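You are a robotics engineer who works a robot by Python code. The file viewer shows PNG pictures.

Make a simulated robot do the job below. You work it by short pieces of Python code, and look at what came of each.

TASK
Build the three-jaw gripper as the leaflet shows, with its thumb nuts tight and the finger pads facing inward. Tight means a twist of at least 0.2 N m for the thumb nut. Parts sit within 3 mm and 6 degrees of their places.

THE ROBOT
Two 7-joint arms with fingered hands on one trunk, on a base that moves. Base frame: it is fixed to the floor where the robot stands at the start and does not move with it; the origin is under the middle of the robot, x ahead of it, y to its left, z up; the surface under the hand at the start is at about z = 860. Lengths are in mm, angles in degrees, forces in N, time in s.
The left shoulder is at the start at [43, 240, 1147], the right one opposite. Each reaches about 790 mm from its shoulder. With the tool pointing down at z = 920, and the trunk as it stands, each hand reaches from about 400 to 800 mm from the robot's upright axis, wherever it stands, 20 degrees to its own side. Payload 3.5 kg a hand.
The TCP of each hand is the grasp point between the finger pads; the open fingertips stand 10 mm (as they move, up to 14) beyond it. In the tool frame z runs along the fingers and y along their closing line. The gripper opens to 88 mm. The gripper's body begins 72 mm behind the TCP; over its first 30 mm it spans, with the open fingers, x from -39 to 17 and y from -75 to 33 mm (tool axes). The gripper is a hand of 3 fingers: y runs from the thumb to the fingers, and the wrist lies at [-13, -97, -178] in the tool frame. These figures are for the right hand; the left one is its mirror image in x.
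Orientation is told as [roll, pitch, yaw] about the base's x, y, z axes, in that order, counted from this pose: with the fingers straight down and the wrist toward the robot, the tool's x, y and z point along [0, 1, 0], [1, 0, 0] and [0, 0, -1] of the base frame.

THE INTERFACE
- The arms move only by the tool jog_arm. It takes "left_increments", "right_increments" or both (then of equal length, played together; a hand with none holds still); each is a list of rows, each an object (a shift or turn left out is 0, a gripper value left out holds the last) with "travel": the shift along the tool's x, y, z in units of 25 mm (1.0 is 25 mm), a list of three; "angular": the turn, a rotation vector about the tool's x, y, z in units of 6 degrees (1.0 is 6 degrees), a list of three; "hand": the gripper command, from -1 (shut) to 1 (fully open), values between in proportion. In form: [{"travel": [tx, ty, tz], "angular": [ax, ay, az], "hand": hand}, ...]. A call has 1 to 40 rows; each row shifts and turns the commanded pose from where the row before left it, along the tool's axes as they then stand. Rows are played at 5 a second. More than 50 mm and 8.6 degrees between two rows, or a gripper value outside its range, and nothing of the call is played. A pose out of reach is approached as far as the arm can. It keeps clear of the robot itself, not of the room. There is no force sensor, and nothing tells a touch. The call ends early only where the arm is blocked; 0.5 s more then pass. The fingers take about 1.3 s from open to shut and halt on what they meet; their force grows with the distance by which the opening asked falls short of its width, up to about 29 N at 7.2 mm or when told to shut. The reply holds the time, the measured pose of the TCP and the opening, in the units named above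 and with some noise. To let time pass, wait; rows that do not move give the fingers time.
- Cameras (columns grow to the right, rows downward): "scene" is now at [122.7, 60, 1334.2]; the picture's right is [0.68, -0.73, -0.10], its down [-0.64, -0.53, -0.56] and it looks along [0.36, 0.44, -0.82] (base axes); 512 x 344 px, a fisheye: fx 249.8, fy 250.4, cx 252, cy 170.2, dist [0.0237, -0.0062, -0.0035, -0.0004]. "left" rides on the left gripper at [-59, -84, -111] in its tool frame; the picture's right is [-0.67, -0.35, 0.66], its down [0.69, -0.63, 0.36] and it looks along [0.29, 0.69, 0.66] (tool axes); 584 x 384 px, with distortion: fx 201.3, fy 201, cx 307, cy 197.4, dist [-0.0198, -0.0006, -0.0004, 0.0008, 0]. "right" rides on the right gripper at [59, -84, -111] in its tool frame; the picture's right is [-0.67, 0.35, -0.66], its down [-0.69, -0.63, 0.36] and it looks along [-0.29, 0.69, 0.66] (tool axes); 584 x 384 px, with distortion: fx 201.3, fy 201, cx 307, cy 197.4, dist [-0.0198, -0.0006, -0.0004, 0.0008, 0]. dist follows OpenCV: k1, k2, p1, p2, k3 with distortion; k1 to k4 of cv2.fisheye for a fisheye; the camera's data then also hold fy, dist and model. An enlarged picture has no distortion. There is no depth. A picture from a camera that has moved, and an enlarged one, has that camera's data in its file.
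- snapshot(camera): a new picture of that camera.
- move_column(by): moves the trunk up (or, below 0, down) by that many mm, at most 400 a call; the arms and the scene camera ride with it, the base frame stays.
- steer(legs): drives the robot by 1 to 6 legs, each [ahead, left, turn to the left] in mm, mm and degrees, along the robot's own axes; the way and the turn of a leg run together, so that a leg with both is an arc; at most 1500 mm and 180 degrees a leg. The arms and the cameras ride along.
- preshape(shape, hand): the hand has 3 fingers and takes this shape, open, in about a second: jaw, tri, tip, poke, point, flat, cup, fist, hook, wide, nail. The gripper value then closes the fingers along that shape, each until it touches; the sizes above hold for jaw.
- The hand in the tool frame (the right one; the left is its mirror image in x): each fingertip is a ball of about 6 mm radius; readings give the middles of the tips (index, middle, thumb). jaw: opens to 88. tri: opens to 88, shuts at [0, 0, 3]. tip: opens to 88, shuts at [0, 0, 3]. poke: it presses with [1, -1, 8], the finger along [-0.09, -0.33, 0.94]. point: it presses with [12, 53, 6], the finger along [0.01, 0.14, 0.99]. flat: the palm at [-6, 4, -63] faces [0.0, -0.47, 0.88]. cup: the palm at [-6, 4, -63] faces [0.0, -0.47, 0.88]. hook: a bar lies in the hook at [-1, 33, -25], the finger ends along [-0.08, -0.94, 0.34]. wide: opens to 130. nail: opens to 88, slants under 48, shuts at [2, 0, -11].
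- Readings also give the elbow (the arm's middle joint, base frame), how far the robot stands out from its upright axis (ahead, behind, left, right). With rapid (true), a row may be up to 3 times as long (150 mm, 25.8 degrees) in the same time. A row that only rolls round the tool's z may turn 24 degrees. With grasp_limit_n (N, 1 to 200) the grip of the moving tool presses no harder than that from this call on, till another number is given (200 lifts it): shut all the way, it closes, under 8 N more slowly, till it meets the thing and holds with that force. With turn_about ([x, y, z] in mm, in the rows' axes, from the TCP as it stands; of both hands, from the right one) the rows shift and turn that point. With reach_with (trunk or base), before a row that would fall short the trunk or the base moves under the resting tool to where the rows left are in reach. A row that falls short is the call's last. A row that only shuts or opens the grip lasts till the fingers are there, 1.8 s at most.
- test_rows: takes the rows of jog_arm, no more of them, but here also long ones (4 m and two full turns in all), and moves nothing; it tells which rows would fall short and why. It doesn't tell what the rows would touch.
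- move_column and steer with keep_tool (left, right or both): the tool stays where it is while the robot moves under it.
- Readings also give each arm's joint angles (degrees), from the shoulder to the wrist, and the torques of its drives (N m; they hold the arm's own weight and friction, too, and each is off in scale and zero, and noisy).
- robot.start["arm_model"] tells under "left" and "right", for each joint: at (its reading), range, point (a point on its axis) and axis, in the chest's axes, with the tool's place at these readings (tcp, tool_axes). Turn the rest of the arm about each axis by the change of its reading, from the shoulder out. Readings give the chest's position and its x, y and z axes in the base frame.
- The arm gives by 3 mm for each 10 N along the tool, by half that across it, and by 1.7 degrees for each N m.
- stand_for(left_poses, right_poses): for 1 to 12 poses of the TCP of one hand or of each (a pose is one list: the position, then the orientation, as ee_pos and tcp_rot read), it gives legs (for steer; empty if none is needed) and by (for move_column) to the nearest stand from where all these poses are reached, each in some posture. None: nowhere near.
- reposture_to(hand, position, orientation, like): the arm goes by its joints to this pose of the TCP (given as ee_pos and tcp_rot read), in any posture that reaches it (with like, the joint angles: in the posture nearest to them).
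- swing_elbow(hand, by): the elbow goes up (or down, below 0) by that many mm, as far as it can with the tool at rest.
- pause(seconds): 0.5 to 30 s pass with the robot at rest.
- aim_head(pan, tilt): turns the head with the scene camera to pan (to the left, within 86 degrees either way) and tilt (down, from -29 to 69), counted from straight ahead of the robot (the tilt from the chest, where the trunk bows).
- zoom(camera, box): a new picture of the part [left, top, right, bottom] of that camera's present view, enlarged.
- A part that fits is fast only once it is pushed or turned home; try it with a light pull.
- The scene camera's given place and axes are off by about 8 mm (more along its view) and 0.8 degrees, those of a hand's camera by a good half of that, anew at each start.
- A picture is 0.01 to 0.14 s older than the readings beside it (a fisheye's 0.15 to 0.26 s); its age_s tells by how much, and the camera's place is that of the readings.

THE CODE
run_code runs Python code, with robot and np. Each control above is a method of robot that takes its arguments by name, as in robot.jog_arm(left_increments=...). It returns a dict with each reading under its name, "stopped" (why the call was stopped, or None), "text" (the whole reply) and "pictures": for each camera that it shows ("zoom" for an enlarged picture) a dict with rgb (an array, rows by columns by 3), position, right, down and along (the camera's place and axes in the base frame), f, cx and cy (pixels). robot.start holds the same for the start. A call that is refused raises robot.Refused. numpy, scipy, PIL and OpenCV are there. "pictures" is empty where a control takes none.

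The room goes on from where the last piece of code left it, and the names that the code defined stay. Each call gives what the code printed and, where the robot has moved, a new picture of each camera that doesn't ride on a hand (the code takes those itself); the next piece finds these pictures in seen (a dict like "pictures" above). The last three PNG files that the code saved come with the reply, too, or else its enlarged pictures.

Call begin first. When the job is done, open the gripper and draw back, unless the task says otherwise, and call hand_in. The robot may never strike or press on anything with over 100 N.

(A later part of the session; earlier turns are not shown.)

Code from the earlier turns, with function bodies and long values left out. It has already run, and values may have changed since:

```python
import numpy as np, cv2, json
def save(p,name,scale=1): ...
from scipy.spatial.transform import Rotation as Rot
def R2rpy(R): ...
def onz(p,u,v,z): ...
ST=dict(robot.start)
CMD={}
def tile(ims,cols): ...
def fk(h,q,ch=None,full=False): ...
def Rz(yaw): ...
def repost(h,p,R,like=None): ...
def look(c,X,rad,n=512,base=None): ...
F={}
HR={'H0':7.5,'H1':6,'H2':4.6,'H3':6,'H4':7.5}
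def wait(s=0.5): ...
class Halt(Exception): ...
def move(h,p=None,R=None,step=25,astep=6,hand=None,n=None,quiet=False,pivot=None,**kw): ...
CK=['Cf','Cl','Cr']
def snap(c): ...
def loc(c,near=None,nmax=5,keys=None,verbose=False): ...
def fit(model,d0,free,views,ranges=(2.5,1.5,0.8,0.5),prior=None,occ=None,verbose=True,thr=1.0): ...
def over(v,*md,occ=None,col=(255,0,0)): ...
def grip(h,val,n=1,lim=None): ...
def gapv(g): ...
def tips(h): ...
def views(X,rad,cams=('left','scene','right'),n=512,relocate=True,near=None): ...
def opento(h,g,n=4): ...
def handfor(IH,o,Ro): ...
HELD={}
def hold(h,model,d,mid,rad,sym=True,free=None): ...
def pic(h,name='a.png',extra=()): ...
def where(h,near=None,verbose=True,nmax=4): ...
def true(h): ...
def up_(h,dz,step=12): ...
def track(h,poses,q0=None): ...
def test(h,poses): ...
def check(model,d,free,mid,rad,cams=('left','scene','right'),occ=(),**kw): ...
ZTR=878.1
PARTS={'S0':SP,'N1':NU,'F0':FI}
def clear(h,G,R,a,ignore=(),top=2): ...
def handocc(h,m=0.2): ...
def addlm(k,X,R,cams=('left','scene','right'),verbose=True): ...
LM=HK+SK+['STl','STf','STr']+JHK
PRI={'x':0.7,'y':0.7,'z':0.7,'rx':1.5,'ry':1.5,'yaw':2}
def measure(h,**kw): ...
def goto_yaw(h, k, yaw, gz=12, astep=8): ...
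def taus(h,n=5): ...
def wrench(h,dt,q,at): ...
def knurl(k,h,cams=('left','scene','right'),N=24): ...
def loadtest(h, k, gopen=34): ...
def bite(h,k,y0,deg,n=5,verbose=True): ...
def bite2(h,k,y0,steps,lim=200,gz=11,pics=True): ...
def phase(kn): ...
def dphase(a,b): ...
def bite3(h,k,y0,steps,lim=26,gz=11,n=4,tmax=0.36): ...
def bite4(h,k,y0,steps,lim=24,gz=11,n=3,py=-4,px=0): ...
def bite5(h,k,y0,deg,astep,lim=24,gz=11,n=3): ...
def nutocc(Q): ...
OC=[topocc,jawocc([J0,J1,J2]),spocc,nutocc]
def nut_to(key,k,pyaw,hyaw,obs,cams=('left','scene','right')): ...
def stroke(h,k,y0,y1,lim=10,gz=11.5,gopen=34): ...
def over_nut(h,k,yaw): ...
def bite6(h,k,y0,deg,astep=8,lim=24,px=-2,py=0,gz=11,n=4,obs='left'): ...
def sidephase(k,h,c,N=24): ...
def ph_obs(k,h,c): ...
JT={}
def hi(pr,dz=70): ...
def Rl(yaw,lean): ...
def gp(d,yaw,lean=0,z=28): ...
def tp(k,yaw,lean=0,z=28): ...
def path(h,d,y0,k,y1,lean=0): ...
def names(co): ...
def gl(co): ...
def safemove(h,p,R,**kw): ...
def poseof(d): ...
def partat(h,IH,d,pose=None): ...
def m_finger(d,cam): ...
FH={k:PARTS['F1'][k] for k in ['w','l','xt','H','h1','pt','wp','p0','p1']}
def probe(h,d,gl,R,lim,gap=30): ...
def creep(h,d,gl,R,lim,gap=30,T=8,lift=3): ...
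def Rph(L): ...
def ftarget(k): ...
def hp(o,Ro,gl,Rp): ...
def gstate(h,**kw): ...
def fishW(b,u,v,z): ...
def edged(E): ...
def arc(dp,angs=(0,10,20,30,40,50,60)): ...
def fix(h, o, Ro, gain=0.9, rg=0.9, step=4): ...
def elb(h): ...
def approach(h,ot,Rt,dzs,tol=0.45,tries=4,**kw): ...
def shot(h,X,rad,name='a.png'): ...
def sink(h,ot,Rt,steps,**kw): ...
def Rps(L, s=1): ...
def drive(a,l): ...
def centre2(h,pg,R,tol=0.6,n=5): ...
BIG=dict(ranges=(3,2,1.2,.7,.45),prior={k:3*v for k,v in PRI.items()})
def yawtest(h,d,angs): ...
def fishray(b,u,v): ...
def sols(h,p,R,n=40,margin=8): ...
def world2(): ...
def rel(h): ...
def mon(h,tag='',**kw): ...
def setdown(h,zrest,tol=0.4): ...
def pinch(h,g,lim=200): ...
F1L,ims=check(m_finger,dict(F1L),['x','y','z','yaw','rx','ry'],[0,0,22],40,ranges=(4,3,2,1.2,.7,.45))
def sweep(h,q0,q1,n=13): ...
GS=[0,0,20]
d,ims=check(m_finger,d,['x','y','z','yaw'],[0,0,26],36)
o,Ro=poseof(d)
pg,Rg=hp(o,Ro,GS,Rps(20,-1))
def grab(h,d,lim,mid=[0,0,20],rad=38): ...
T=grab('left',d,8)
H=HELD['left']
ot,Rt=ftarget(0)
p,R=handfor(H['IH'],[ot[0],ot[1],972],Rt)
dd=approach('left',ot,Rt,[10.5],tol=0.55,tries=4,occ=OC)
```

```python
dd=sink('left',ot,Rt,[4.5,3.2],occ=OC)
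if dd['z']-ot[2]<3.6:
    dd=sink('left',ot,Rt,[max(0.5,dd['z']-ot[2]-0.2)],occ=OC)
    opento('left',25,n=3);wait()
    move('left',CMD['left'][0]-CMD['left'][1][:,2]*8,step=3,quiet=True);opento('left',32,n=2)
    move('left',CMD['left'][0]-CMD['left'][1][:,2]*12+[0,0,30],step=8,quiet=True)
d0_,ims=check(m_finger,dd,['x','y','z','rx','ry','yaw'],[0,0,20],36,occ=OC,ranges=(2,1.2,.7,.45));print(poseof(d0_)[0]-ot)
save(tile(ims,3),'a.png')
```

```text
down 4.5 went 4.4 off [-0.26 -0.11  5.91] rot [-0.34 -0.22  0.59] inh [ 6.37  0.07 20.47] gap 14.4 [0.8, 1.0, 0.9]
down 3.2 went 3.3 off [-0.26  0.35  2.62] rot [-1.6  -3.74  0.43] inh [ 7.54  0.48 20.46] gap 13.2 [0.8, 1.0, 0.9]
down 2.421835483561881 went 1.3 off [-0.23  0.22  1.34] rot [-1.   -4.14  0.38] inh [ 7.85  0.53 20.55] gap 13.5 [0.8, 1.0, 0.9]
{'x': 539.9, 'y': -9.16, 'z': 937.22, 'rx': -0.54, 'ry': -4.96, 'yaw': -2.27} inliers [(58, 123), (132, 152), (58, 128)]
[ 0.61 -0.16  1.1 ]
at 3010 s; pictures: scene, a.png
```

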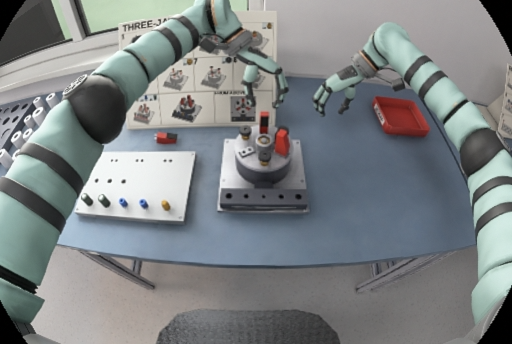

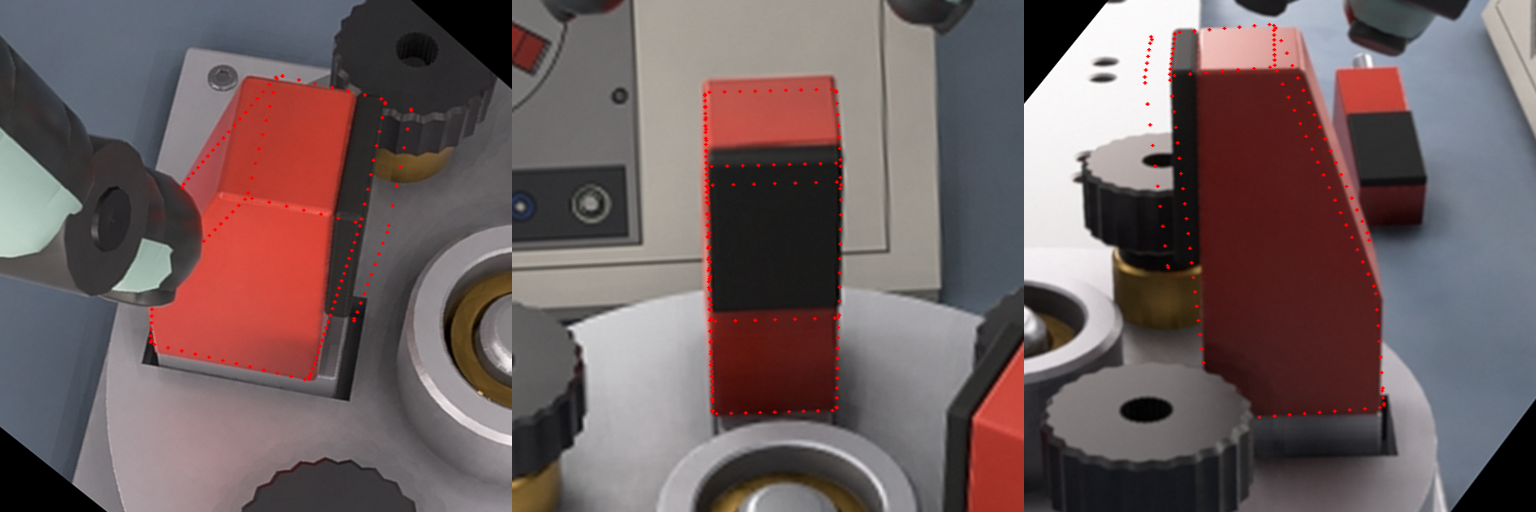

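```python
up_('left',25)
d0_,ims=check(m_finger,dict(FH,x=ot[0],y=ot[1],z=ot[2],yaw=JT[0][1],rx=0,ry=0),['x','y','z','rx','ry','yaw'],[0,0,20],36,occ=OC,ranges=(2,1.2,.7,.45));print(poseof(d0_)[0]-ot)
PARTS['FJ0']=d0_
V=views(ot+[0,0,0],18)
save(tile(ims+[v['rgb'] for v in V],3),'a.png')
```

```text
{'x': 539.08, 'y': -8.88, 'z': 936.75, 'rx': -0.28, 'ry': -0.21, 'yaw': -1.95} inliers [(121, 148), (151, 151), (113, 126)]
[-0.2   0.13  0.63]
at 3012 s; pictures: scene, a.png
```

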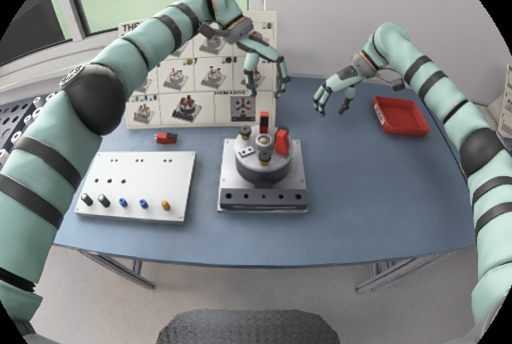

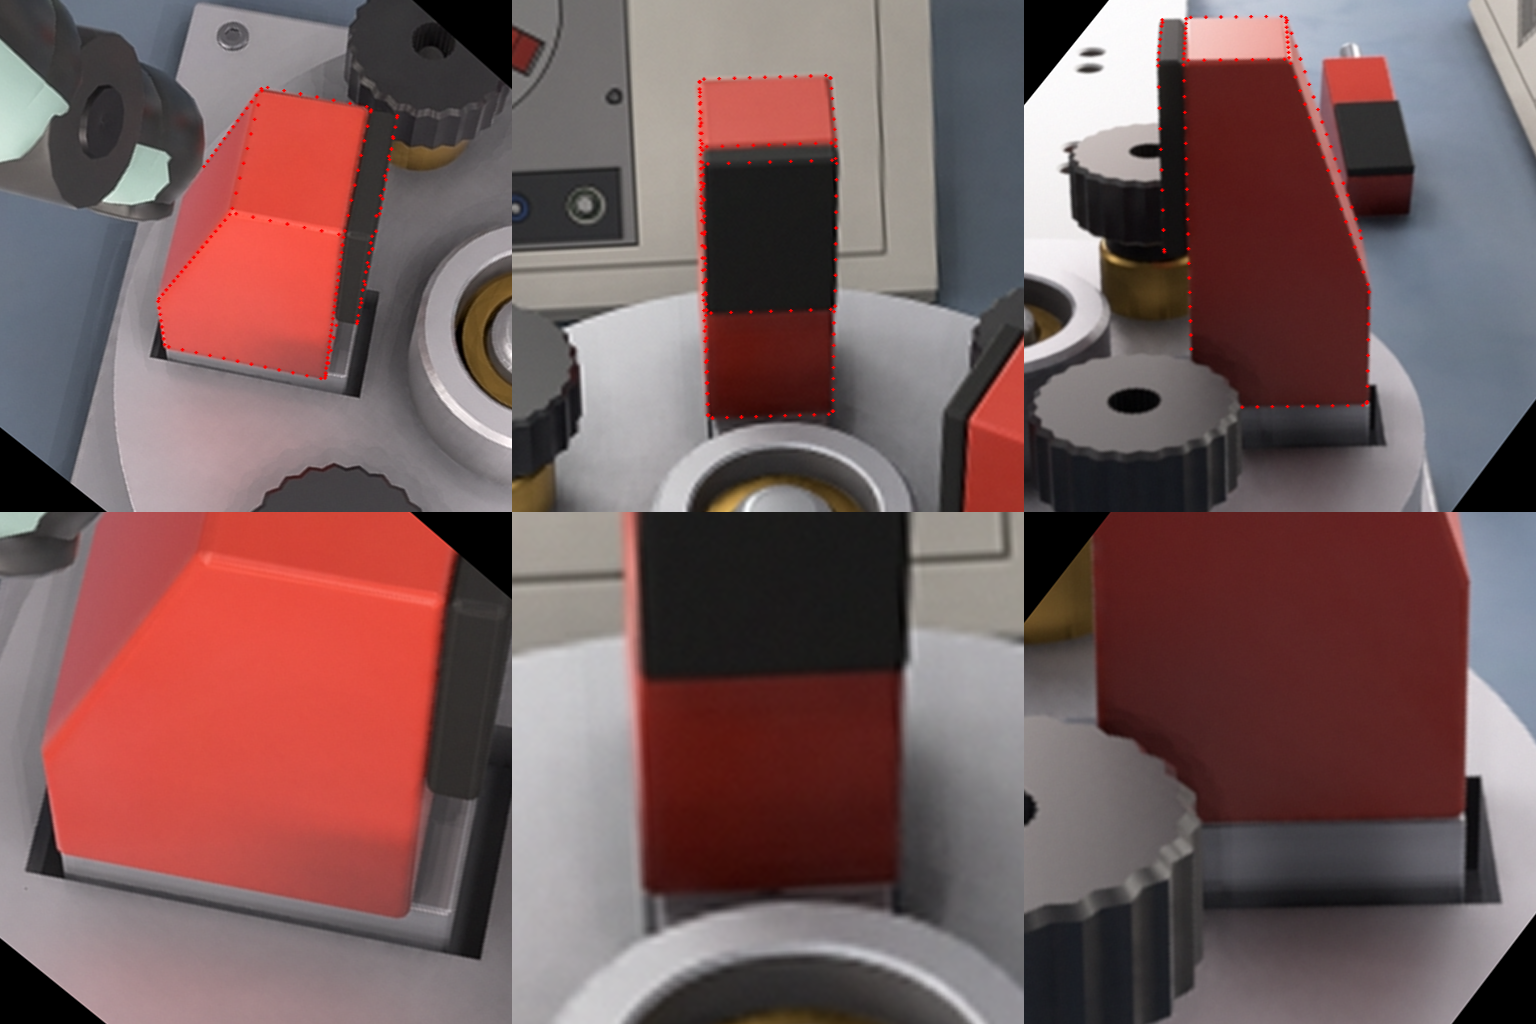

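```python
safemove('left',(480,200,1060),Rz(-120),quiet=True);safemove('left',(430,300,1080),Rz(-140),quiet=True)
QN=[65,90,-41,112,138,-76,-3];q_=ST['left_joint angles'];print(q_);sweep('left',q_,QN,5)
repost('left',np.array([430,300,1080.]),Rz(-60),like=QN);print(elb('left'))
safemove('left',(520,330,1000),Rz(-30),quiet=True)
F1L,ims=check(m_finger,F1L,['x','y','z','yaw','rx','ry'],[0,0,22],40,ranges=(2,1.2,.7,.45))
for nm in ('TFi','TFo'):
    rs=addlm(nm,F[nm],3.9,verbose=False);pts=[o_+d_*(ZTR-o_[2])/d_[2] for o_,d_ in rs];print(np.round(pts,2));F[nm]=np.mean(pts,0)
    if nm in CK: CK.remove(nm)
v=F['TFo']-F['TFi'];JT['t']=((F['TFo']+F['TFi'])/2,np.degrees(np.arctan2(v[1],v[0])));print(JT['t'],np.linalg.norm(v))
o,Ro=poseof(F1L);ot,Rt=ftarget('t')
for L,gl_ in [(-58,[-1.5,0,16.5])]:
    a=hp(o,Ro,gl_,Rps(L));b=hp(ot,Rt,gl_,Rps(L));Rm=Rot.from_matrix([a[1],b[1]]).mean().as_matrix();print(R2rpy(a[1]),R2rpy(b[1]))
    PP=[hi(a,70),a,hi(a,45),((540,230,935),Rm),hi(b,25),b]
    print(L,test('left',PP).split('\n')[0][:300])
    print('   pick',clear('left',o+Ro@gl_,a[1],21,top=3),'place',clear('left',ot+Rt@gl_,b[1],15,top=3))
    for nm,pt in (('cam',[-63,-94,-120]),('wrist',[13,-97,-178]),('body',[-17,-75,-72]),('body',[39,33,-72])): print('  ',nm,a[0]+a[1]@pt,b[0]+b[1]@pt)
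    for q_,e_ in track('left',PP): print(q_,np.round(fk('left',np.array(q_),full=True)[2][[3,5,6]]).tolist())
save(tile(ims,3),'a.png')
```

```text
[88.1, 73.7, -63.2, 86.1, -96.2, 137.0, 30.5]
0.00 [[428, 299, 1072], [455, 399, 1193]] wrist [ 511  353 1260] elbow [ 260  483 1210]
0.25 [[474, 171, 1167], [471, 329, 1162]] wrist [ 487  364 1253] elbow [ 240  501 1201]
0.50 [[577, 198, 1283], [484, 292, 1195]] wrist [ 462  372 1249] elbow [ 219  516 1196]
0.75 [[611, 280, 1180], [454, 306, 1180]] wrist [ 434  376 1247] elbow [ 196  529 1195]
1.00 [[438, 283, 1059], [348, 332, 1180]] wrist [ 406  377 1246] elbow [ 174  538 1197]
left pos [ 429.2  300.5 1078.5] rot [  0.2   0.  -60.1] gap 31.1 q [64, 95, -39, 114, 140, -76, -2] t 3020.5
(array([ 151.,  547., 1211.]), 372)
{'x': 575.27, 'y': 263.08, 'z': 877.25, 'yaw': -23.23, 'rx': -0.91, 'ry': -0.33} inliers [(149, 184), (148, 184), (128, 155)]
[[498.57 224.79 878.1 ]
 [497.88 223.5  878.1 ]]
[[498.22 210.79 878.1 ]
 [497.61 209.54 878.1 ]]
(array([498.07, 217.16, 878.1 ]), np.float64(-91.25711138344639)) 13.97938780726169
[49.21 -0.28  2.93] [-58.     0.    -1.26]
-58 every row is in reach
   pick [('bench', 1.8), ('tray', 15.5), ('leaflet', 20.4)] place [('tray', 3.9), ('bench', 21.8), ('B1', 69.6)]
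   cam [488.94 108.13 905.87] [ 405.65  289.96 1013.1 ]
   wrist [ 485.18  113.68 1001.29] [404.61 379.46 979.38]
   body [504.5  175.4  909.43] [424.28 273.21 948.65]
   body [610.28 217.45 952.36] [532.91 300.51 901.16]
[85, 41, -79, 90, 80, -133, 98] [[348.0, 357.0, 1125.0], [486.0, 111.0, 1072.0], [517.0, 146.0, 1044.0]]
[80, 37, -83, 85, 70, -124, 98] [[346.0, 346.0, 1090.0], [484.0, 109.0, 1005.0], [516.0, 144.0, 977.0]]
[83, 40, -81, 89, 77, -129, 98] [[347.0, 356.0, 1112.0], [483.0, 112.0, 1044.0], [515.0, 147.0, 1015.0]]
[66, 64, -55, 109, 76, -83, 88] [[268.0, 479.0, 1108.0], [447.0, 254.0, 1114.0], [480.0, 251.0, 1070.0]]
[22, 54, -16, 106, 99, -46, 49] [[143.0, 496.0, 971.0], [404.0, 378.0, 998.0], [436.0, 340.0, 975.0]]
[21, 52, -16, 104, 99, -45, 44] [[140.0, 490.0, 961.0], [404.0, 380.0, 981.0], [437.0, 342.0, 958.0]]
at 3022 s; pictures: scene, a.png
```

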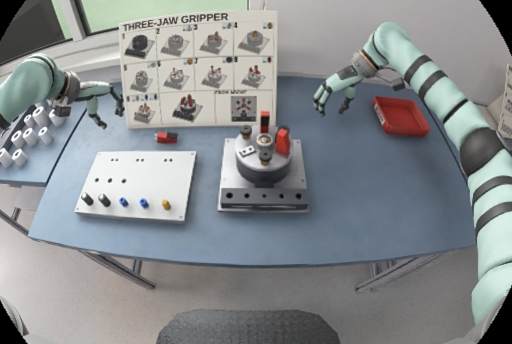

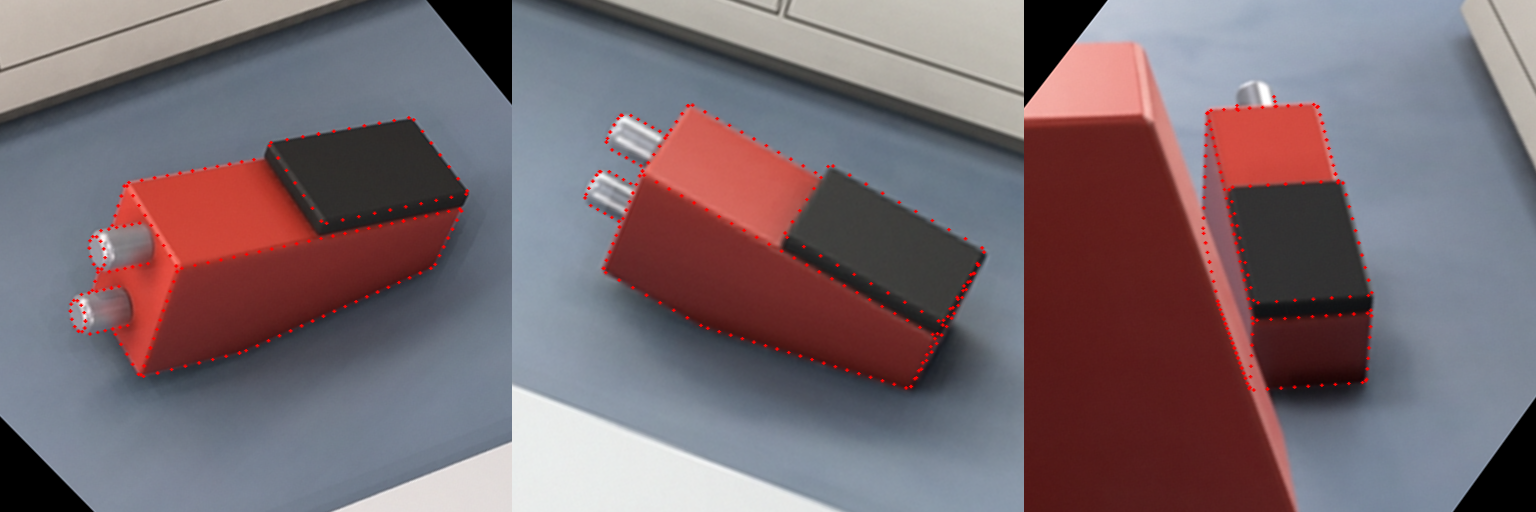

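```python
loc('scene',np.array([470,280,878.]),nmax=8,verbose=True)
def scenelm(nm,X,R):
    for i in range(2):
        rs=addlm(nm,X,R,cams=('scene',),verbose=(i==1))
        if not rs: print('no',nm);CK.remove(nm);return False
        o_,d_=rs[0];X=o_+d_*(X[2]-o_[2])/d_[2]
    F[nm]=X;return True
V=views(np.array([470,300,878.]),110,('scene',));save(V[0]['rgb'],'a.png')
new={'T0i':((497.9,223.5,ZTR),3.9),'T0o':((497.6,209.5,ZTR),3.9),'T1i':((499.3,298.5,ZTR),3.9),'T1o':((499.0,284.5,ZTR),3.9),'T2i':((500.8,373.5,ZTR),3.9),'T2o':((500.5,359.5,ZTR),3.9)}
for nm,(X,R_) in new.items():
    if scenelm(nm,np.array(X),R_): print(nm,F[nm])
b=snap('scene');print([np.round(fishW(b,u_,v_,ZTR),1) for u_,v_ in [(97,180),(110,180),(124,181)]])
```

```text
loc scene [-0.42  0.18  0.16] ['Tbr', 'Tbl', 'Tfr', 'Tfl', 'Pl', 'Plb', 'H0', 'JH1o'] res [0.05 0.09 0.22 0.24 0.08 0.2  0.01 0.07]
no T0i
   T0o scene [-0.03 -0.01  0.  ] 3.63 0.85
T0o [497.48 209.56 878.1 ]
   T1i scene [-0.   -0.01  0.  ] 3.63 0.9
T1i [499.2  298.48 878.1 ]
   T1o scene [ 0.01 -0.    0.  ] 3.61 0.87
T1o [498.94 284.49 878.1 ]
   T2i scene [ 0.01 -0.01  0.  ] 3.62 0.92
T2i [500.68 373.42 878.1 ]
   T2o scene [0.01 0.01 0.  ] 3.62 0.9
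T2o [500.37 359.44 878.1 ]
[array([439.9, 398. , 878.1]), array([440.5, 358.7, 878.1]), array([438.3, 318.1, 878.1])]
at 3022 s; pictures: a.png
```

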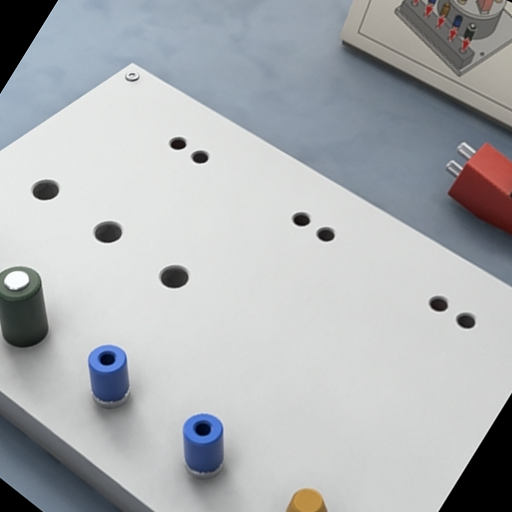

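```python
F['T0i']=np.array([497.74,223.53,ZTR]);HR['T0i']=3.9
for nm,px in (('U0',(174,276)),('U1',(108,232)),('U2',(45,189))):
    if scenelm(nm,onz(V[0],px[0],px[1],ZTR),5.8): print(nm,F[nm]);LM.append(nm)
LM+=['T1i','T1o','T2i','T2o']
JT['t']=((F['T0o']+F['T0i'])/2,-91.13)
loc('left',np.array([500,260,878.]),nmax=9,verbose=True)
safemove('right',(450,-130,1030),Rz(60),quiet=True);loc('right',np.array([500,260,878.]),nmax=9,verbose=True)
F1L,ims=check(m_finger,F1L,['x','y','z','yaw','rx','ry'],[0,0,22],40,ranges=(2,1.2,.7,.45),cams=('left','scene'))
o,Ro=poseof(F1L);GS=[-1.8,0,16.5];pg,Rg=hp(o,Ro,GS,Rps(-58))
grip('left',gapv(29));safemove('left',pg+[0,0,75],Rg,quiet=True,astep=5);print(elb('left'),ST['left_joint angles'])
safemove('left',pg+[0,0,22],Rg,step=8,quiet=True);p,_=where('left',pg);print(elb('left'))
V=views(o+Ro@[0,0,20],45);save(tile([over(v,(m_finger,F1L)) for v in V],3),'a.png')
```

```text
U0 scene [0.04 0.02 0.  ] 5.92 0.98
U0 [437.69 317.71 878.1 ]
   U1 scene [ 0.02 -0.    0.  ] 5.93 0.98
U1 [438.45 357.66 878.1 ]
   U2 scene [0.05 0.01 0.  ] 5.93 0.98
U2 [439.25 397.66 878.1 ]
loc left [-0.52  0.45 -0.15] ['T1o', 'T1i', 'U0', 'T2o', 'Tbr', 'T2i', 'U1', 'Tbl', 'Pl'] res [0.48 0.45 0.06 0.31 0.92 0.29 0.25 1.29 0.8 ]
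loc right [ 0.49 -0.43  0.74] ['Tbr', 'Tfr', 'Pl', 'H0', 'JH1o', 'JH1i', 'H2', 'H1', 'H4'] res [0.33 0.19 0.11 0.06 0.18 0.15 0.09 0.03 0.21]
{'x': 573.85, 'y': 262.54, 'z': 877.73, 'yaw': -22.66, 'rx': -0.8, 'ry': 0.33} inliers [(148, 184), (133, 184)]
(array([ 346.,  360., 1135.]), 275) [86.5, 42.0, -79.8, 91.1, 83.1, -134.3, 99.8]
left true [576.33 244.39 897.06] true-cmd [ 1.41  0.28 -1.3 ] dt None rot [49.54  0.22  3.22]
(array([ 344.,  353., 1104.]), 244)
at 3030 s; pictures: scene, a.png
```

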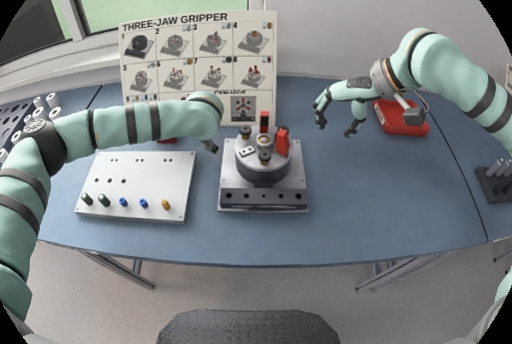

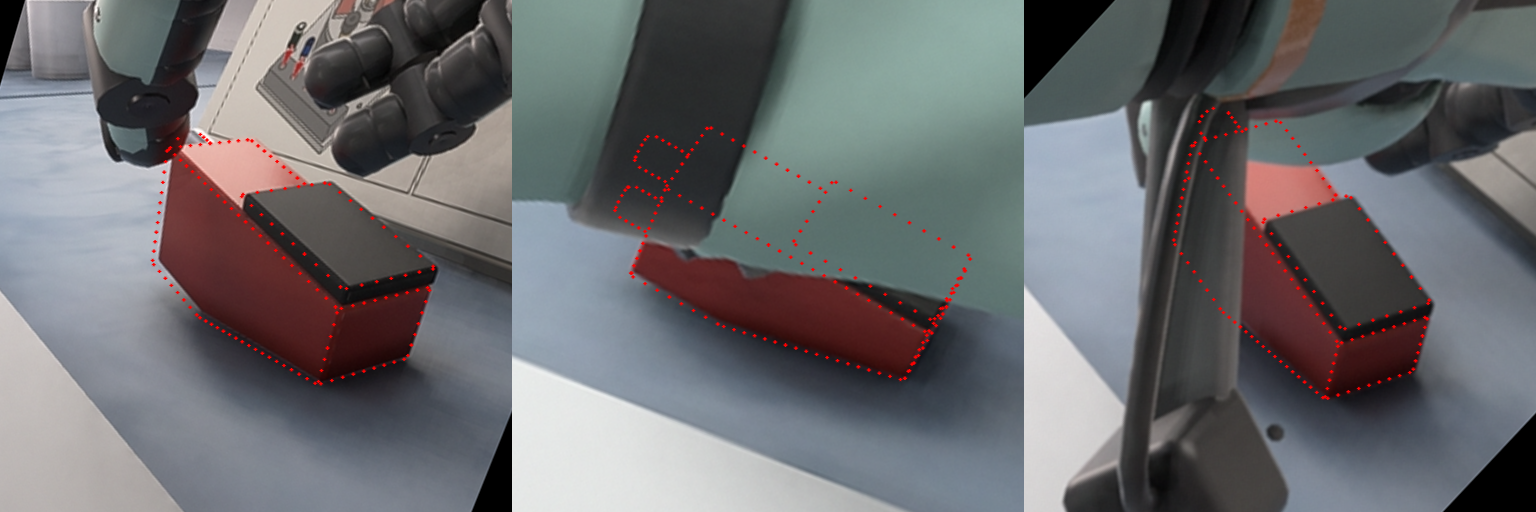

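```python
def relerr(h,d,gl,Rp,free=('x','y','z'),mid=[0,0,22],rad=40,model=None):
    wait();o,Ro=poseof(d);V=views(o+Ro@mid,rad,(h,),near=o)
    q=fit(model or m_finger,d,list(free),V,occ=[handocc(h)],verbose=False,ranges=(3,2,1.2,.7,.45),prior={'x':1.5,'y':1.5,'z':1.5});o,Ro=poseof(q);pg,R=hp(o,Ro,gl,Rp);p,Rr=true(h)
    print('  rel e',p-pg,'rot',np.degrees(Rot.from_matrix(Rr@R.T).as_rotvec()),'part shift',o-poseof(d)[0],q['_inl']);return p-pg,q,V
e,q,V=relerr('left',F1L,GS,Rps(-58),('x','y','z','yaw'))
move('left',CMD['left'][0]-e*[.8,.8,1]+[0,0,6],step=4,quiet=True)
e,q,V=relerr('left',F1L,GS,Rps(-58),('x','y','z','yaw'))
move('left',CMD['left'][0]-e*[.7,.7,1]+[0,0,0.8],step=3,quiet=True)
for i in range(3):
    e,q,V=relerr('left',F1L,GS,Rps(-58),('x','y','z','yaw'))
    if np.linalg.norm(e-[0,0,.3])<0.9: break
    move('left',CMD['left'][0]-(e-[0,0,.3])*.7,step=3,quiet=True)
print(elb('left'));Vr=look('right',CMD['left'][0]+CMD['left'][1]@[-63,-94,-120],70)
save(tile([over(V[0],(m_finger,q)),Vr['rgb']],3),'a.png')
```

```text
rel e [-0.29 -0.43 21.54] rot [ 0.18 -0.15  0.15] part shift [ 1.86  1.21 -0.16] [(129, 149)]
  rel e [ 0.5  -0.92  5.47] rot [ 0.04 -0.06  0.19] part shift [2.71 0.6  0.09] [(116, 131)]
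  rel e [0.37 0.42 0.6 ] rot [ 0.13 -0.12  0.73] part shift [2.6  1.07 0.04] [(115, 122)]
(array([ 343.,  349., 1089.]), 228)
at 3034 s; pictures: scene, a.png
```

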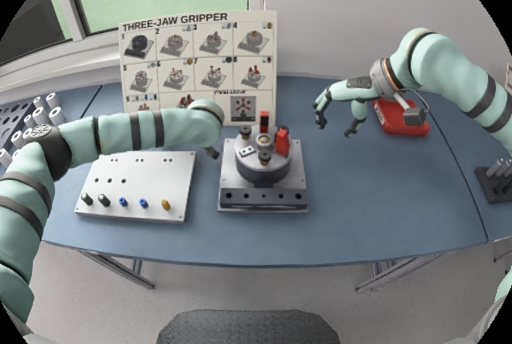

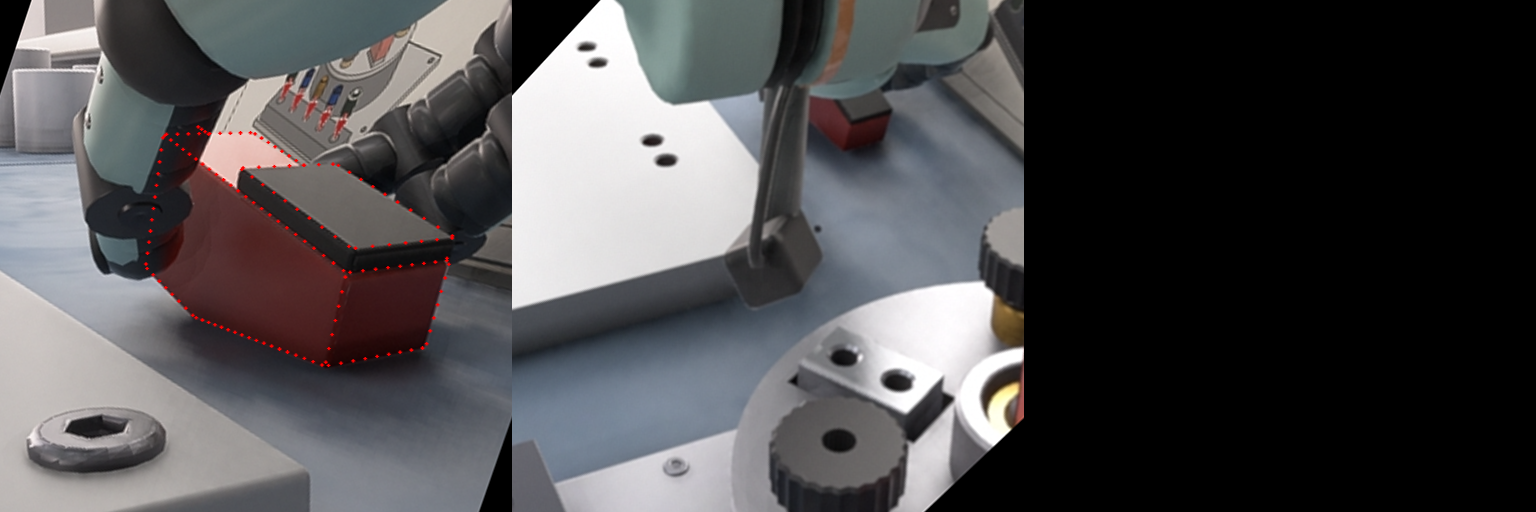

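```python
grip('left',-1,lim=8);wait();hold('left',m_finger,q,[0,0,22],40,False);H=HELD['left'];H['R00']=CMD['left'][1].T@poseof(q)[1]
L1=dict(cams=('left',));dd=gstate('left',**L1,**BIG)
up_('left',5,step=2.5);dd=gstate('left',**L1,**BIG);print(rel('left'));pic('left')
assert np.abs(rel('left')).max()<7 and ST['left_finger_gap']>8
up_('left',27,step=6)
ot,Rt=ftarget('t');_,R=handfor(H['IH'],ot,Rt);p=CMD['left'][0]+[-10,-10,3]
Rm=Rot.from_matrix([R,CMD['left'][1]]).mean().as_matrix()
safemove('left',(p+CMD['left'][0])/2,Rm,astep=5,quiet=True);print(elb('left'),ST['left_finger_gap'])
safemove('left',p,R,astep=5,quiet=True);print(elb('left'),ST['left_finger_gap'],ST['left_joint angles'])
H['d']={k:v for k,v in H['d'].items() if k!='Rb'}
dd=gstate('left',ranges=(5,3,2,1.2,.7,.45),prior={k:3*v for k,v in PRI.items()});print(rel('left'));pic('left','b.png')
```

```text
gap 11.2 tips in part [[3.3, 12.0, 22.5], [-5.1, 12.1, 9.3], [-2.2, -13.6, 16.0]] o [575.5  263.73 878.09] tilt -0.5 1.7 yaw -23.1 inh [12.72 -1.09 13.06] [0.9]
gap 11.2 tips in part [[2.9, 11.9, 22.7], [-5.2, 11.9, 9.3], [-2.3, -13.7, 16.0]] o [574.45 262.39 882.96] tilt 0.6 2.1 yaw -22.8 inh [12.9  -0.97 12.97] [0.9]
[1.91 1.55 0.66]
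(array([ 273.,  473., 1105.]), 245) 10.8
(array([ 194.,  495., 1019.]), 176) 10.7 [38.0, 59.9, -34.0, 89.5, 116.9, -34.7, 31.9]
gap 10.6 tips in part [[1.8, 12.8, 22.2], [-5.3, 12.5, 10.0], [-1.5, -13.6, 16.1]] o [563.45 230.27 893.5 ] tilt 0.3 0.4 yaw -90.3 inh [13.24 -1.59 13.52] [0.7, 0.8, 0.9]
[ 1.35  1.6  -0.26]
at 3044 s; pictures: scene, a.png, b.png
```

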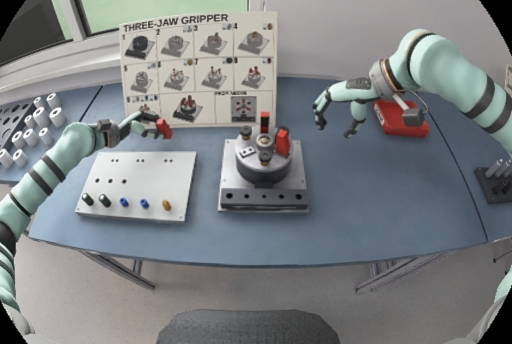

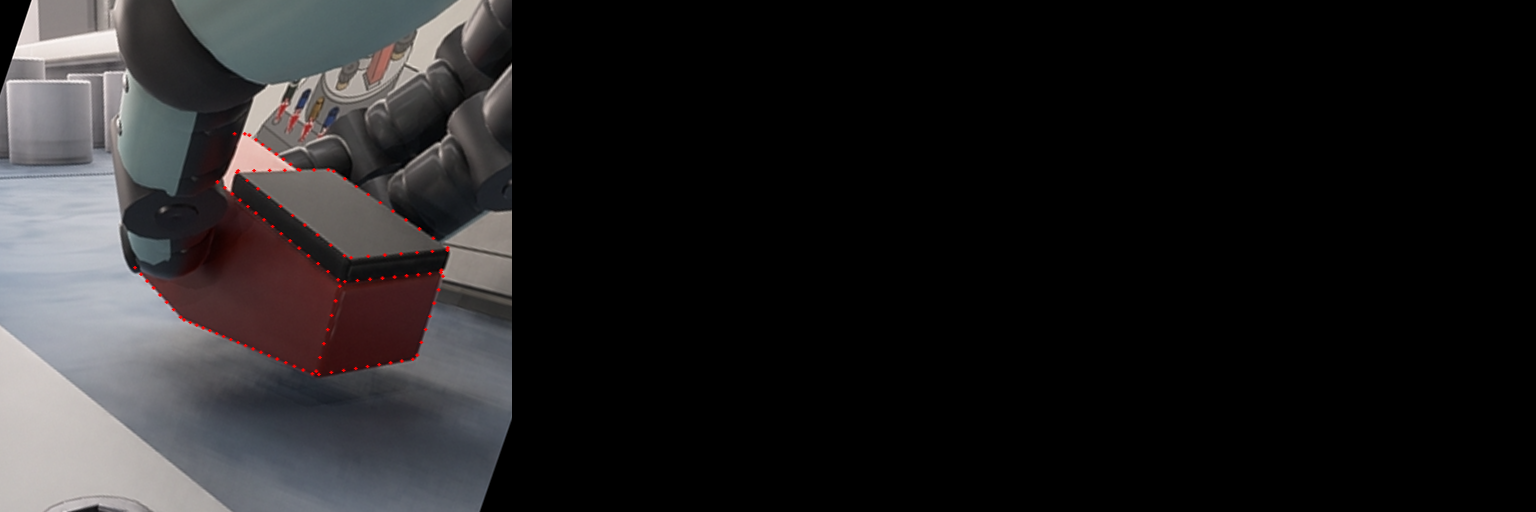

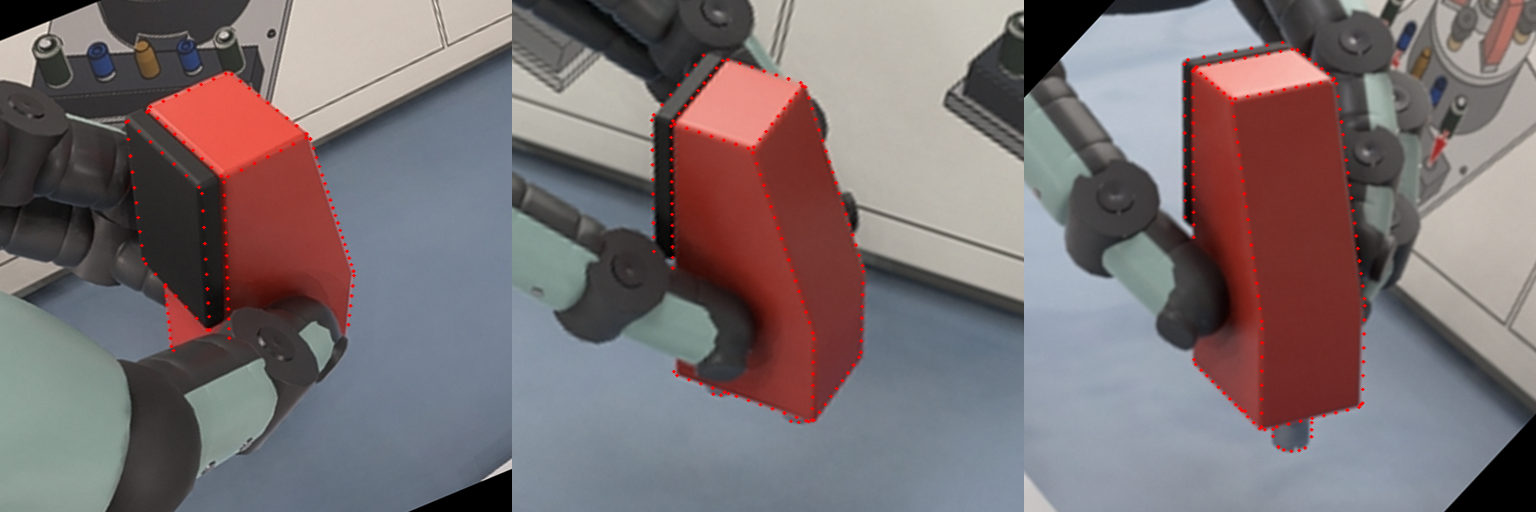

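```python
for k in ('T1i','T1o','T2i','T2o','U0'): LM.remove(k)
fix('left',ot+[0,0,15],Rt,gain=1,step=10);print(elb('left'));dd=measure('left',verbose=False,**BIG);print(poseof(dd)[0]-ot,dd['rx'],dd['ry'],dd['yaw'],dd['_inl'])
dd=approach('left',ot,Rt,[10.5],tol=0.6,tries=3)
shot('left',ot+[0,0,10],24)
```

```text
(array([ 158.,  528., 1044.]), 216)
[-1.64 -0.52 16.87] -0.4991511655589858 0.8653762281852979 -91.44177631492555 [(107, 116), (101, 135), (129, 149)]
dz 10.5 err [-0.08  0.42 -0.17] rot [0.41 1.7  0.57] inh [13.   -1.63 13.86] gap 10.8 [0.8, 0.7, 0.9]
dz 10.5 err [ 0.04 -0.1  -0.04] rot [-0.11  1.54 -0.77] inh [12.73 -1.85 13.43] gap 11.9 [0.8, 0.7, 0.9]
dz 10.5 err [0.45 0.29 0.16] rot [ 0.21  1.14 -1.04] inh [13.   -1.76 13.57] gap 11.9 [0.9, 0.7, 0.9]
at 3050 s; pictures: scene, a.png
```

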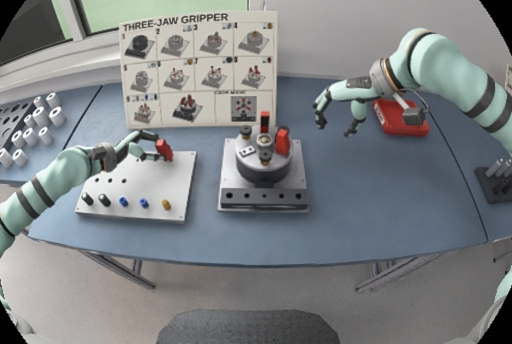

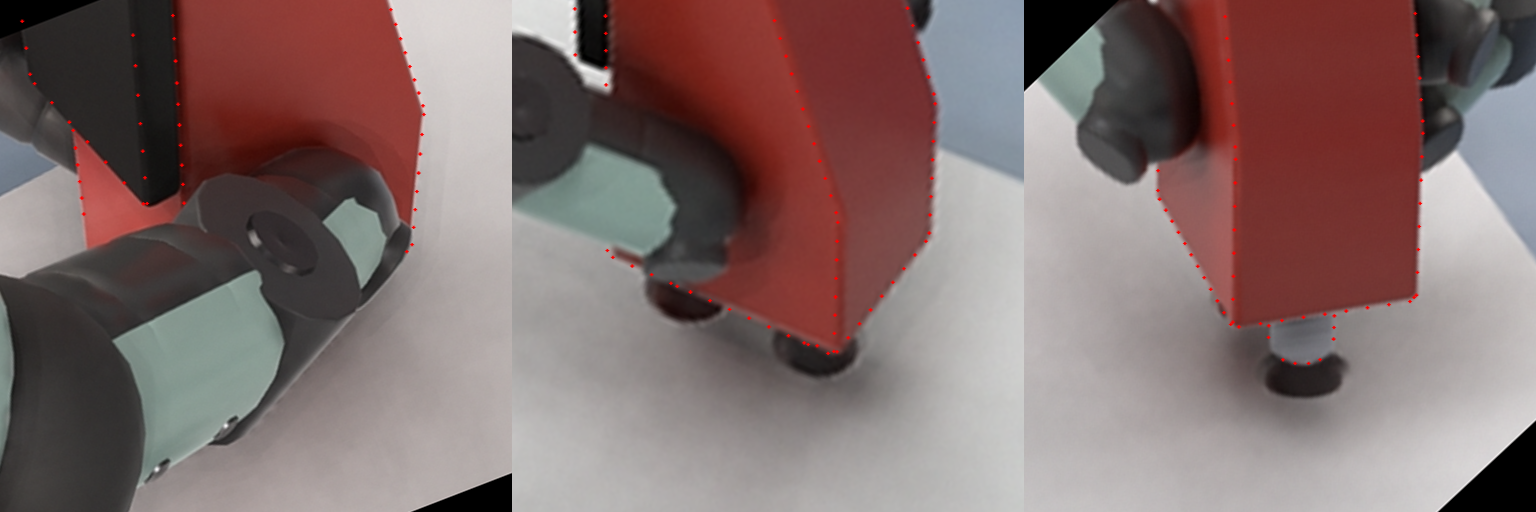

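```python
dd=sink('left',ot,Rt,[4.5,4.0]);print(elb('left'))
assert dd['z']-ot[2]<3.5
opento('left',30,n=3);wait()
zt=CMD['left'][1][:,2];move('left',CMD['left'][0]-zt*30+[0,0,10],step=6,quiet=True);up_('left',60,step=12);print(elb('left'))
dT,ims=check(m_finger,dict(FH,Lp=0,x=ot[0],y=ot[1],z=ot[2],yaw=-91.1,rx=0,ry=0),['x','y','z','rx','ry','yaw'],[0,0,22],36);print(poseof(dT)[0]-ot)
save(tile(ims,3),'a.png')
```

```text
down 4.5 went 4.8 off [0.95 0.39 5.86] rot [ 0.54 -0.04 -2.04] inh [13.73 -1.7  13.42] gap 12.4 [0.8, 0.7, 0.9]
down 4.0 went 4.6 off [ 0.66 -0.13  1.22] rot [ 0.37 -0.   -1.63] inh [13.32 -1.52 13.34] gap 12.1 [0.9, 0.7, 0.9]
(array([ 155.,  525., 1025.]), 203)
(array([ 148.,  545., 1085.]), 257)
{'x': 498.26, 'y': 214.76, 'z': 878.42, 'rx': -0.38, 'ry': -0.19, 'yaw': -92.74} inliers [(64, 97), (98, 148), (144, 147)]
[ 0.68 -0.28  0.32]
at 3059 s; pictures: scene, a.png
```

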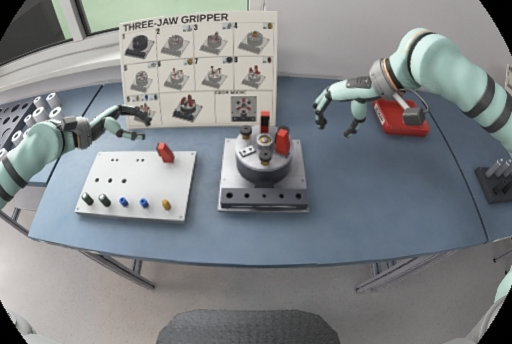

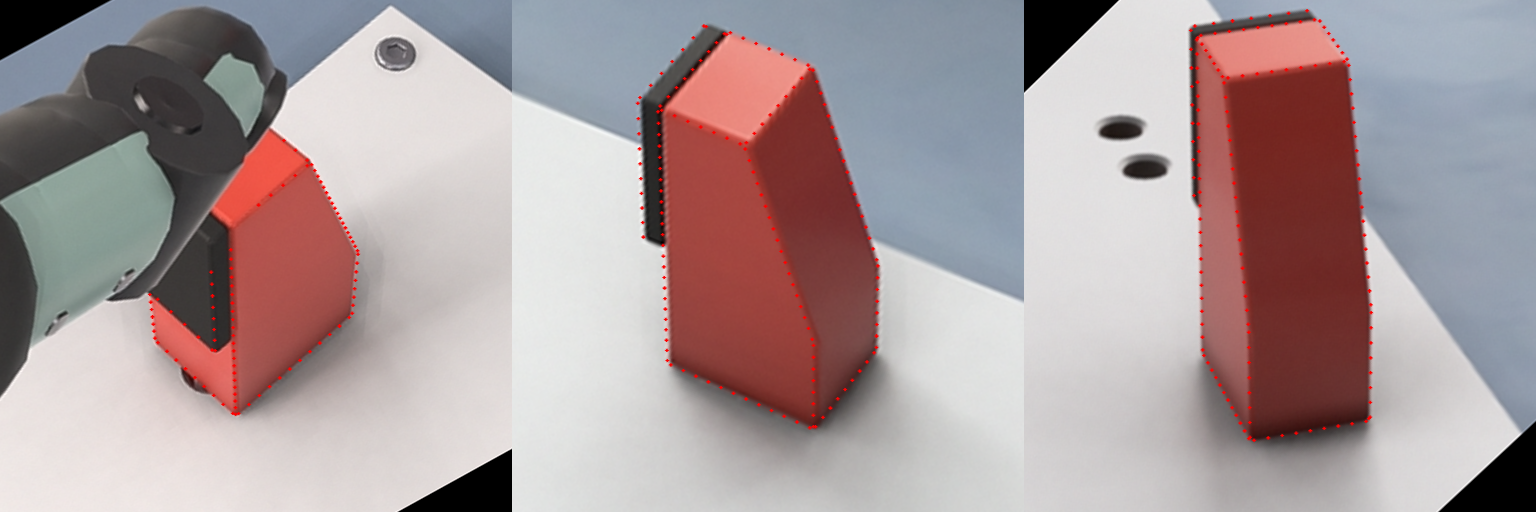

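```python
LM+=['T1i','T1o','T2i','T2o','U0']
safemove('left',(490,240,1010),Rz(-5),quiet=True);print(elb('left'))
dT,ims=check(m_finger,dict(dT,rx=0,ry=0),['x','y','z','yaw'],[0,0,22],36);dT['Lp']=8.0
try: safemove('right',(588,-140,985),Rz(104),quiet=True)
except Halt as e_: print(e_);safemove('right',(575,-150,985),Rz(98),quiet=True)
o,Ro=poseof(dT);ot,Rt=ftarget(1);GS=[0.3,0,19.5];LS=25;a=hp(o,Ro,GS,Rps(LS));b=hp(ot,Rt,GS,Rps(LS))
p1,R1=hp(np.array([470,170,900.]),Rot.from_euler('z',-165,degrees=True).as_matrix(),GS,Rps(LS));p2,R2=hp(np.array([460,120,965.]),Rt,GS,Rps(LS))
print(test('left',[hi(a,70),a,hi(a,20),(p1,R1),(p2,R2),hi(b,30),b]).split('\n')[0][:300])
print('place',clear('left',ot+Rt@GS,b[1],15,top=4),'open',clear('left',ot+Rt@GS,b[1],19,top=3))
pg,Rg=a;safemove('left',pg+[0,0,70],Rg,quiet=True);move('left',pg+[0,0,20],step=10,quiet=True);p,_=where('left',pg);move('left',pg-(p-CMD['left'][0])*0.8,step=5,quiet=True)
e,q,V=relerr('left',dT,GS,Rps(LS),('x','y'))
ok=centre2('left',pg,Rg,tol=0.8,n=4);e,q,V=relerr('left',dT,GS,Rps(LS),('x','y'))
save(tile([over(V[0],(m_finger,q))]+ims,4),'a.png') if False else save(tile([over(V[0],(m_finger,q))],3),'a.png')
```

```text
(array([ 240.,  502., 1172.]), 314)
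{'x': 498.01, 'y': 214.79, 'z': 878.59, 'yaw': -92.42} inliers [(112, 148), (112, 148), (144, 147)]
every row is in reach
place [('N2', 6.0), ('jaw1', 11.4), ('N0', 11.8), ('cover', 15.6)] open [('N2', 4.1), ('N0', 9.0), ('jaw1', 13.3)]
left true [498.48 212.88 919.8 ] true-cmd [ 0.52 -0.45 -0.87] dt [-0.76  0.4   0.78] rot [24.76 -0.14 -2.55]
  rel e [ 0.49 -1.41  0.8 ] rot [-0.29 -0.07 -0.17] part shift [0.51 0.27 0.  ] [(74, 84)]
  e [ 0.98 -1.09  0.85] rot [-0.29 -0.07 -0.17]
  e [-0.42  0.53  0.01] rot [-0.19 -0.13 -0.11]
  rel e [-1.08  0.08  0.01] rot [-0.2  -0.14 -0.12] part shift [0.63 0.35 0.  ] [(79, 96)]
at 3073 s; pictures: scene, a.png
```

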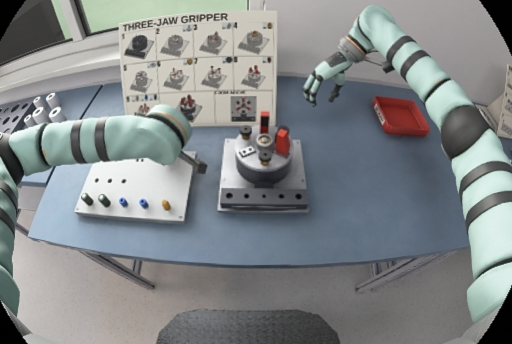

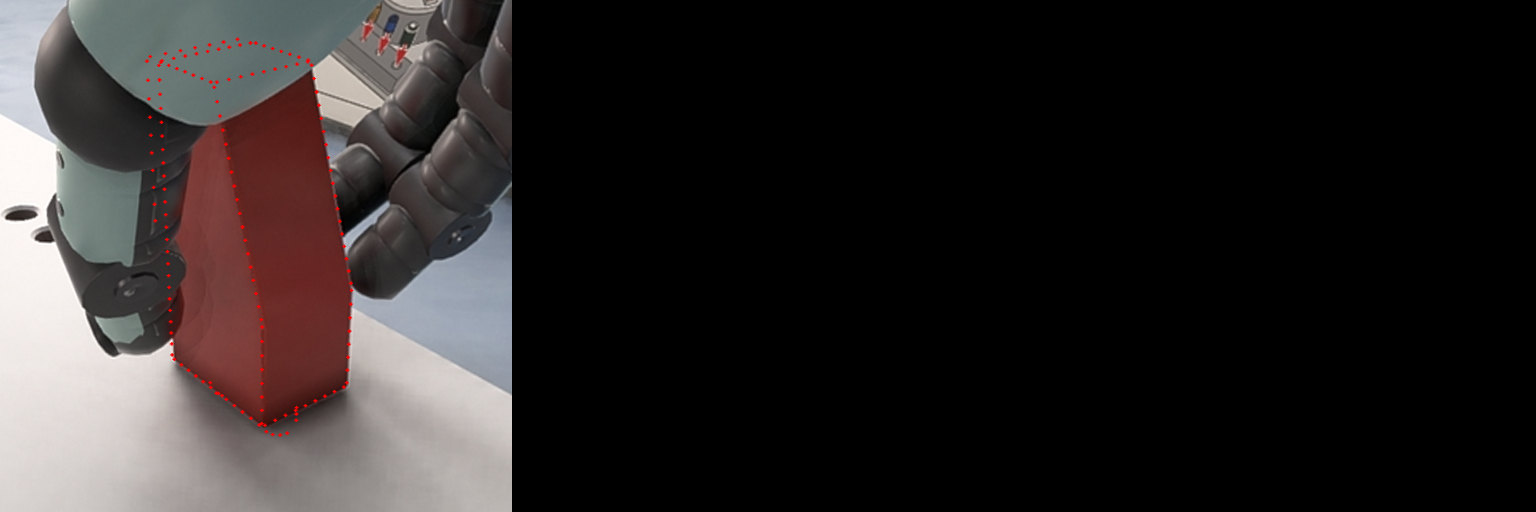

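```python
grip('left',-1,lim=8);wait();loc('left',pg,nmax=4);hold('left',m_finger,dict(q,rx=0,ry=0),[0,0,20],38,False);H=HELD['left'];H['R00']=CMD['left'][1].T@poseof(q)[1]
dd=gstate('left',cams=('left',));o2,R2=poseof(dd);T=(tips('left')-o2)@R2
assert abs(T[:2,0].mean())<1.6
up_('left',5,step=2.5);up_('left',13,step=4);mon('left',cams=('left',))
for k in ('JH1o','JH1i'): LM.remove(k)
p,R=handfor(H['IH'],[480,200,897],Rot.from_euler('z',-170,degrees=True).as_matrix());safemove('left',p,R,step=12,astep=6,quiet=True);print(elb('left'),ST['left_finger_gap'])
p,R=handfor(H['IH'],[465,170,900],Rt);safemove('left',p,R,step=12,astep=6,quiet=True);mon('left');print(elb('left'),ST['left_joint angles'])
p,R=handfor(H['IH'],[455,105,958],Rt);safemove('left',p,R,step=12,quiet=True)
if ST['left_finger_gap']<5: raise Halt('lost')
p,R=handfor(H['IH'],[ot[0],ot[1],958],Rt);safemove('left',p,R,step=10,quiet=True)
def fingocc(Q):
    o_=np.zeros(Q.shape[:-1],bool)
    for k,d_ in PARTS.items():
        if k.startswith('FJ'): a_,R_=poseof(d_);o_|=m_finger(dict(d_,w=19,wp=19,l=26),np.array([0,0,500.]))[1]((Q-a_)@R_)
    return o_
OC.append(fingocc)
dd=mon('left',occ=OC,ranges=(5,3,2,1.2,.7,.45));print(poseof(dd)[0]-ot,dd['rx'],dd['ry'],dd['yaw'],elb('left'),ST['left_joint angles'])
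pic('left')
```

```text
gap 14.3 tips in part [[5.7, 11.4, 14.8], [-6.4, 13.1, 21.4], [0.5, -15.5, 19.9]] o [498.11 215.24 878.89] tilt 0.4 -0.1 yaw -93.5 inh [-7.78  0.44 20.34] [0.9]
 gap 14.2 tips [[-7.0, 11.8, 4.4], [6.7, 13.7, 3.4], [0.2, -15.1, 2.1]] rot in hand [-0.37  1.72  1.14] inh [-7.44  0.39 20.74] [0.9]
(array([ 234.,  510., 1162.]), 304) 14.6
 gap 14.1 tips [[-7.4, 12.0, 2.4], [7.8, 11.4, 2.9], [0.2, -14.2, 1.7]] rot in hand [-0.94 -1.27 -0.03] inh [-8.37  0.45 20.26] [0.9, 0.8, 0.8]
(array([ 293.,  449., 1120.]), 260) [74.0, 58.8, -66.3, 88.4, 155.1, -92.9, -92.3]
 gap 14.1 tips [[-7.4, 12.0, 2.4], [6.9, 11.7, 2.6], [0.2, -14.2, 1.7]] rot in hand [-0.72 -1.    1.02] inh [-8.45  0.04 20.05] [0.9, 0.9, 0.8]
[ 1.38  0.7  22.24] 0.27369186003248147 -0.42015250346730926 117.94502140685289 (array([ 345.,  363., 1144.]), 283) [87.3, 43.1, -68.1, 83.7, 151.8, -85.6, -82.8]
at 3089 s; pictures: scene, a.png
```

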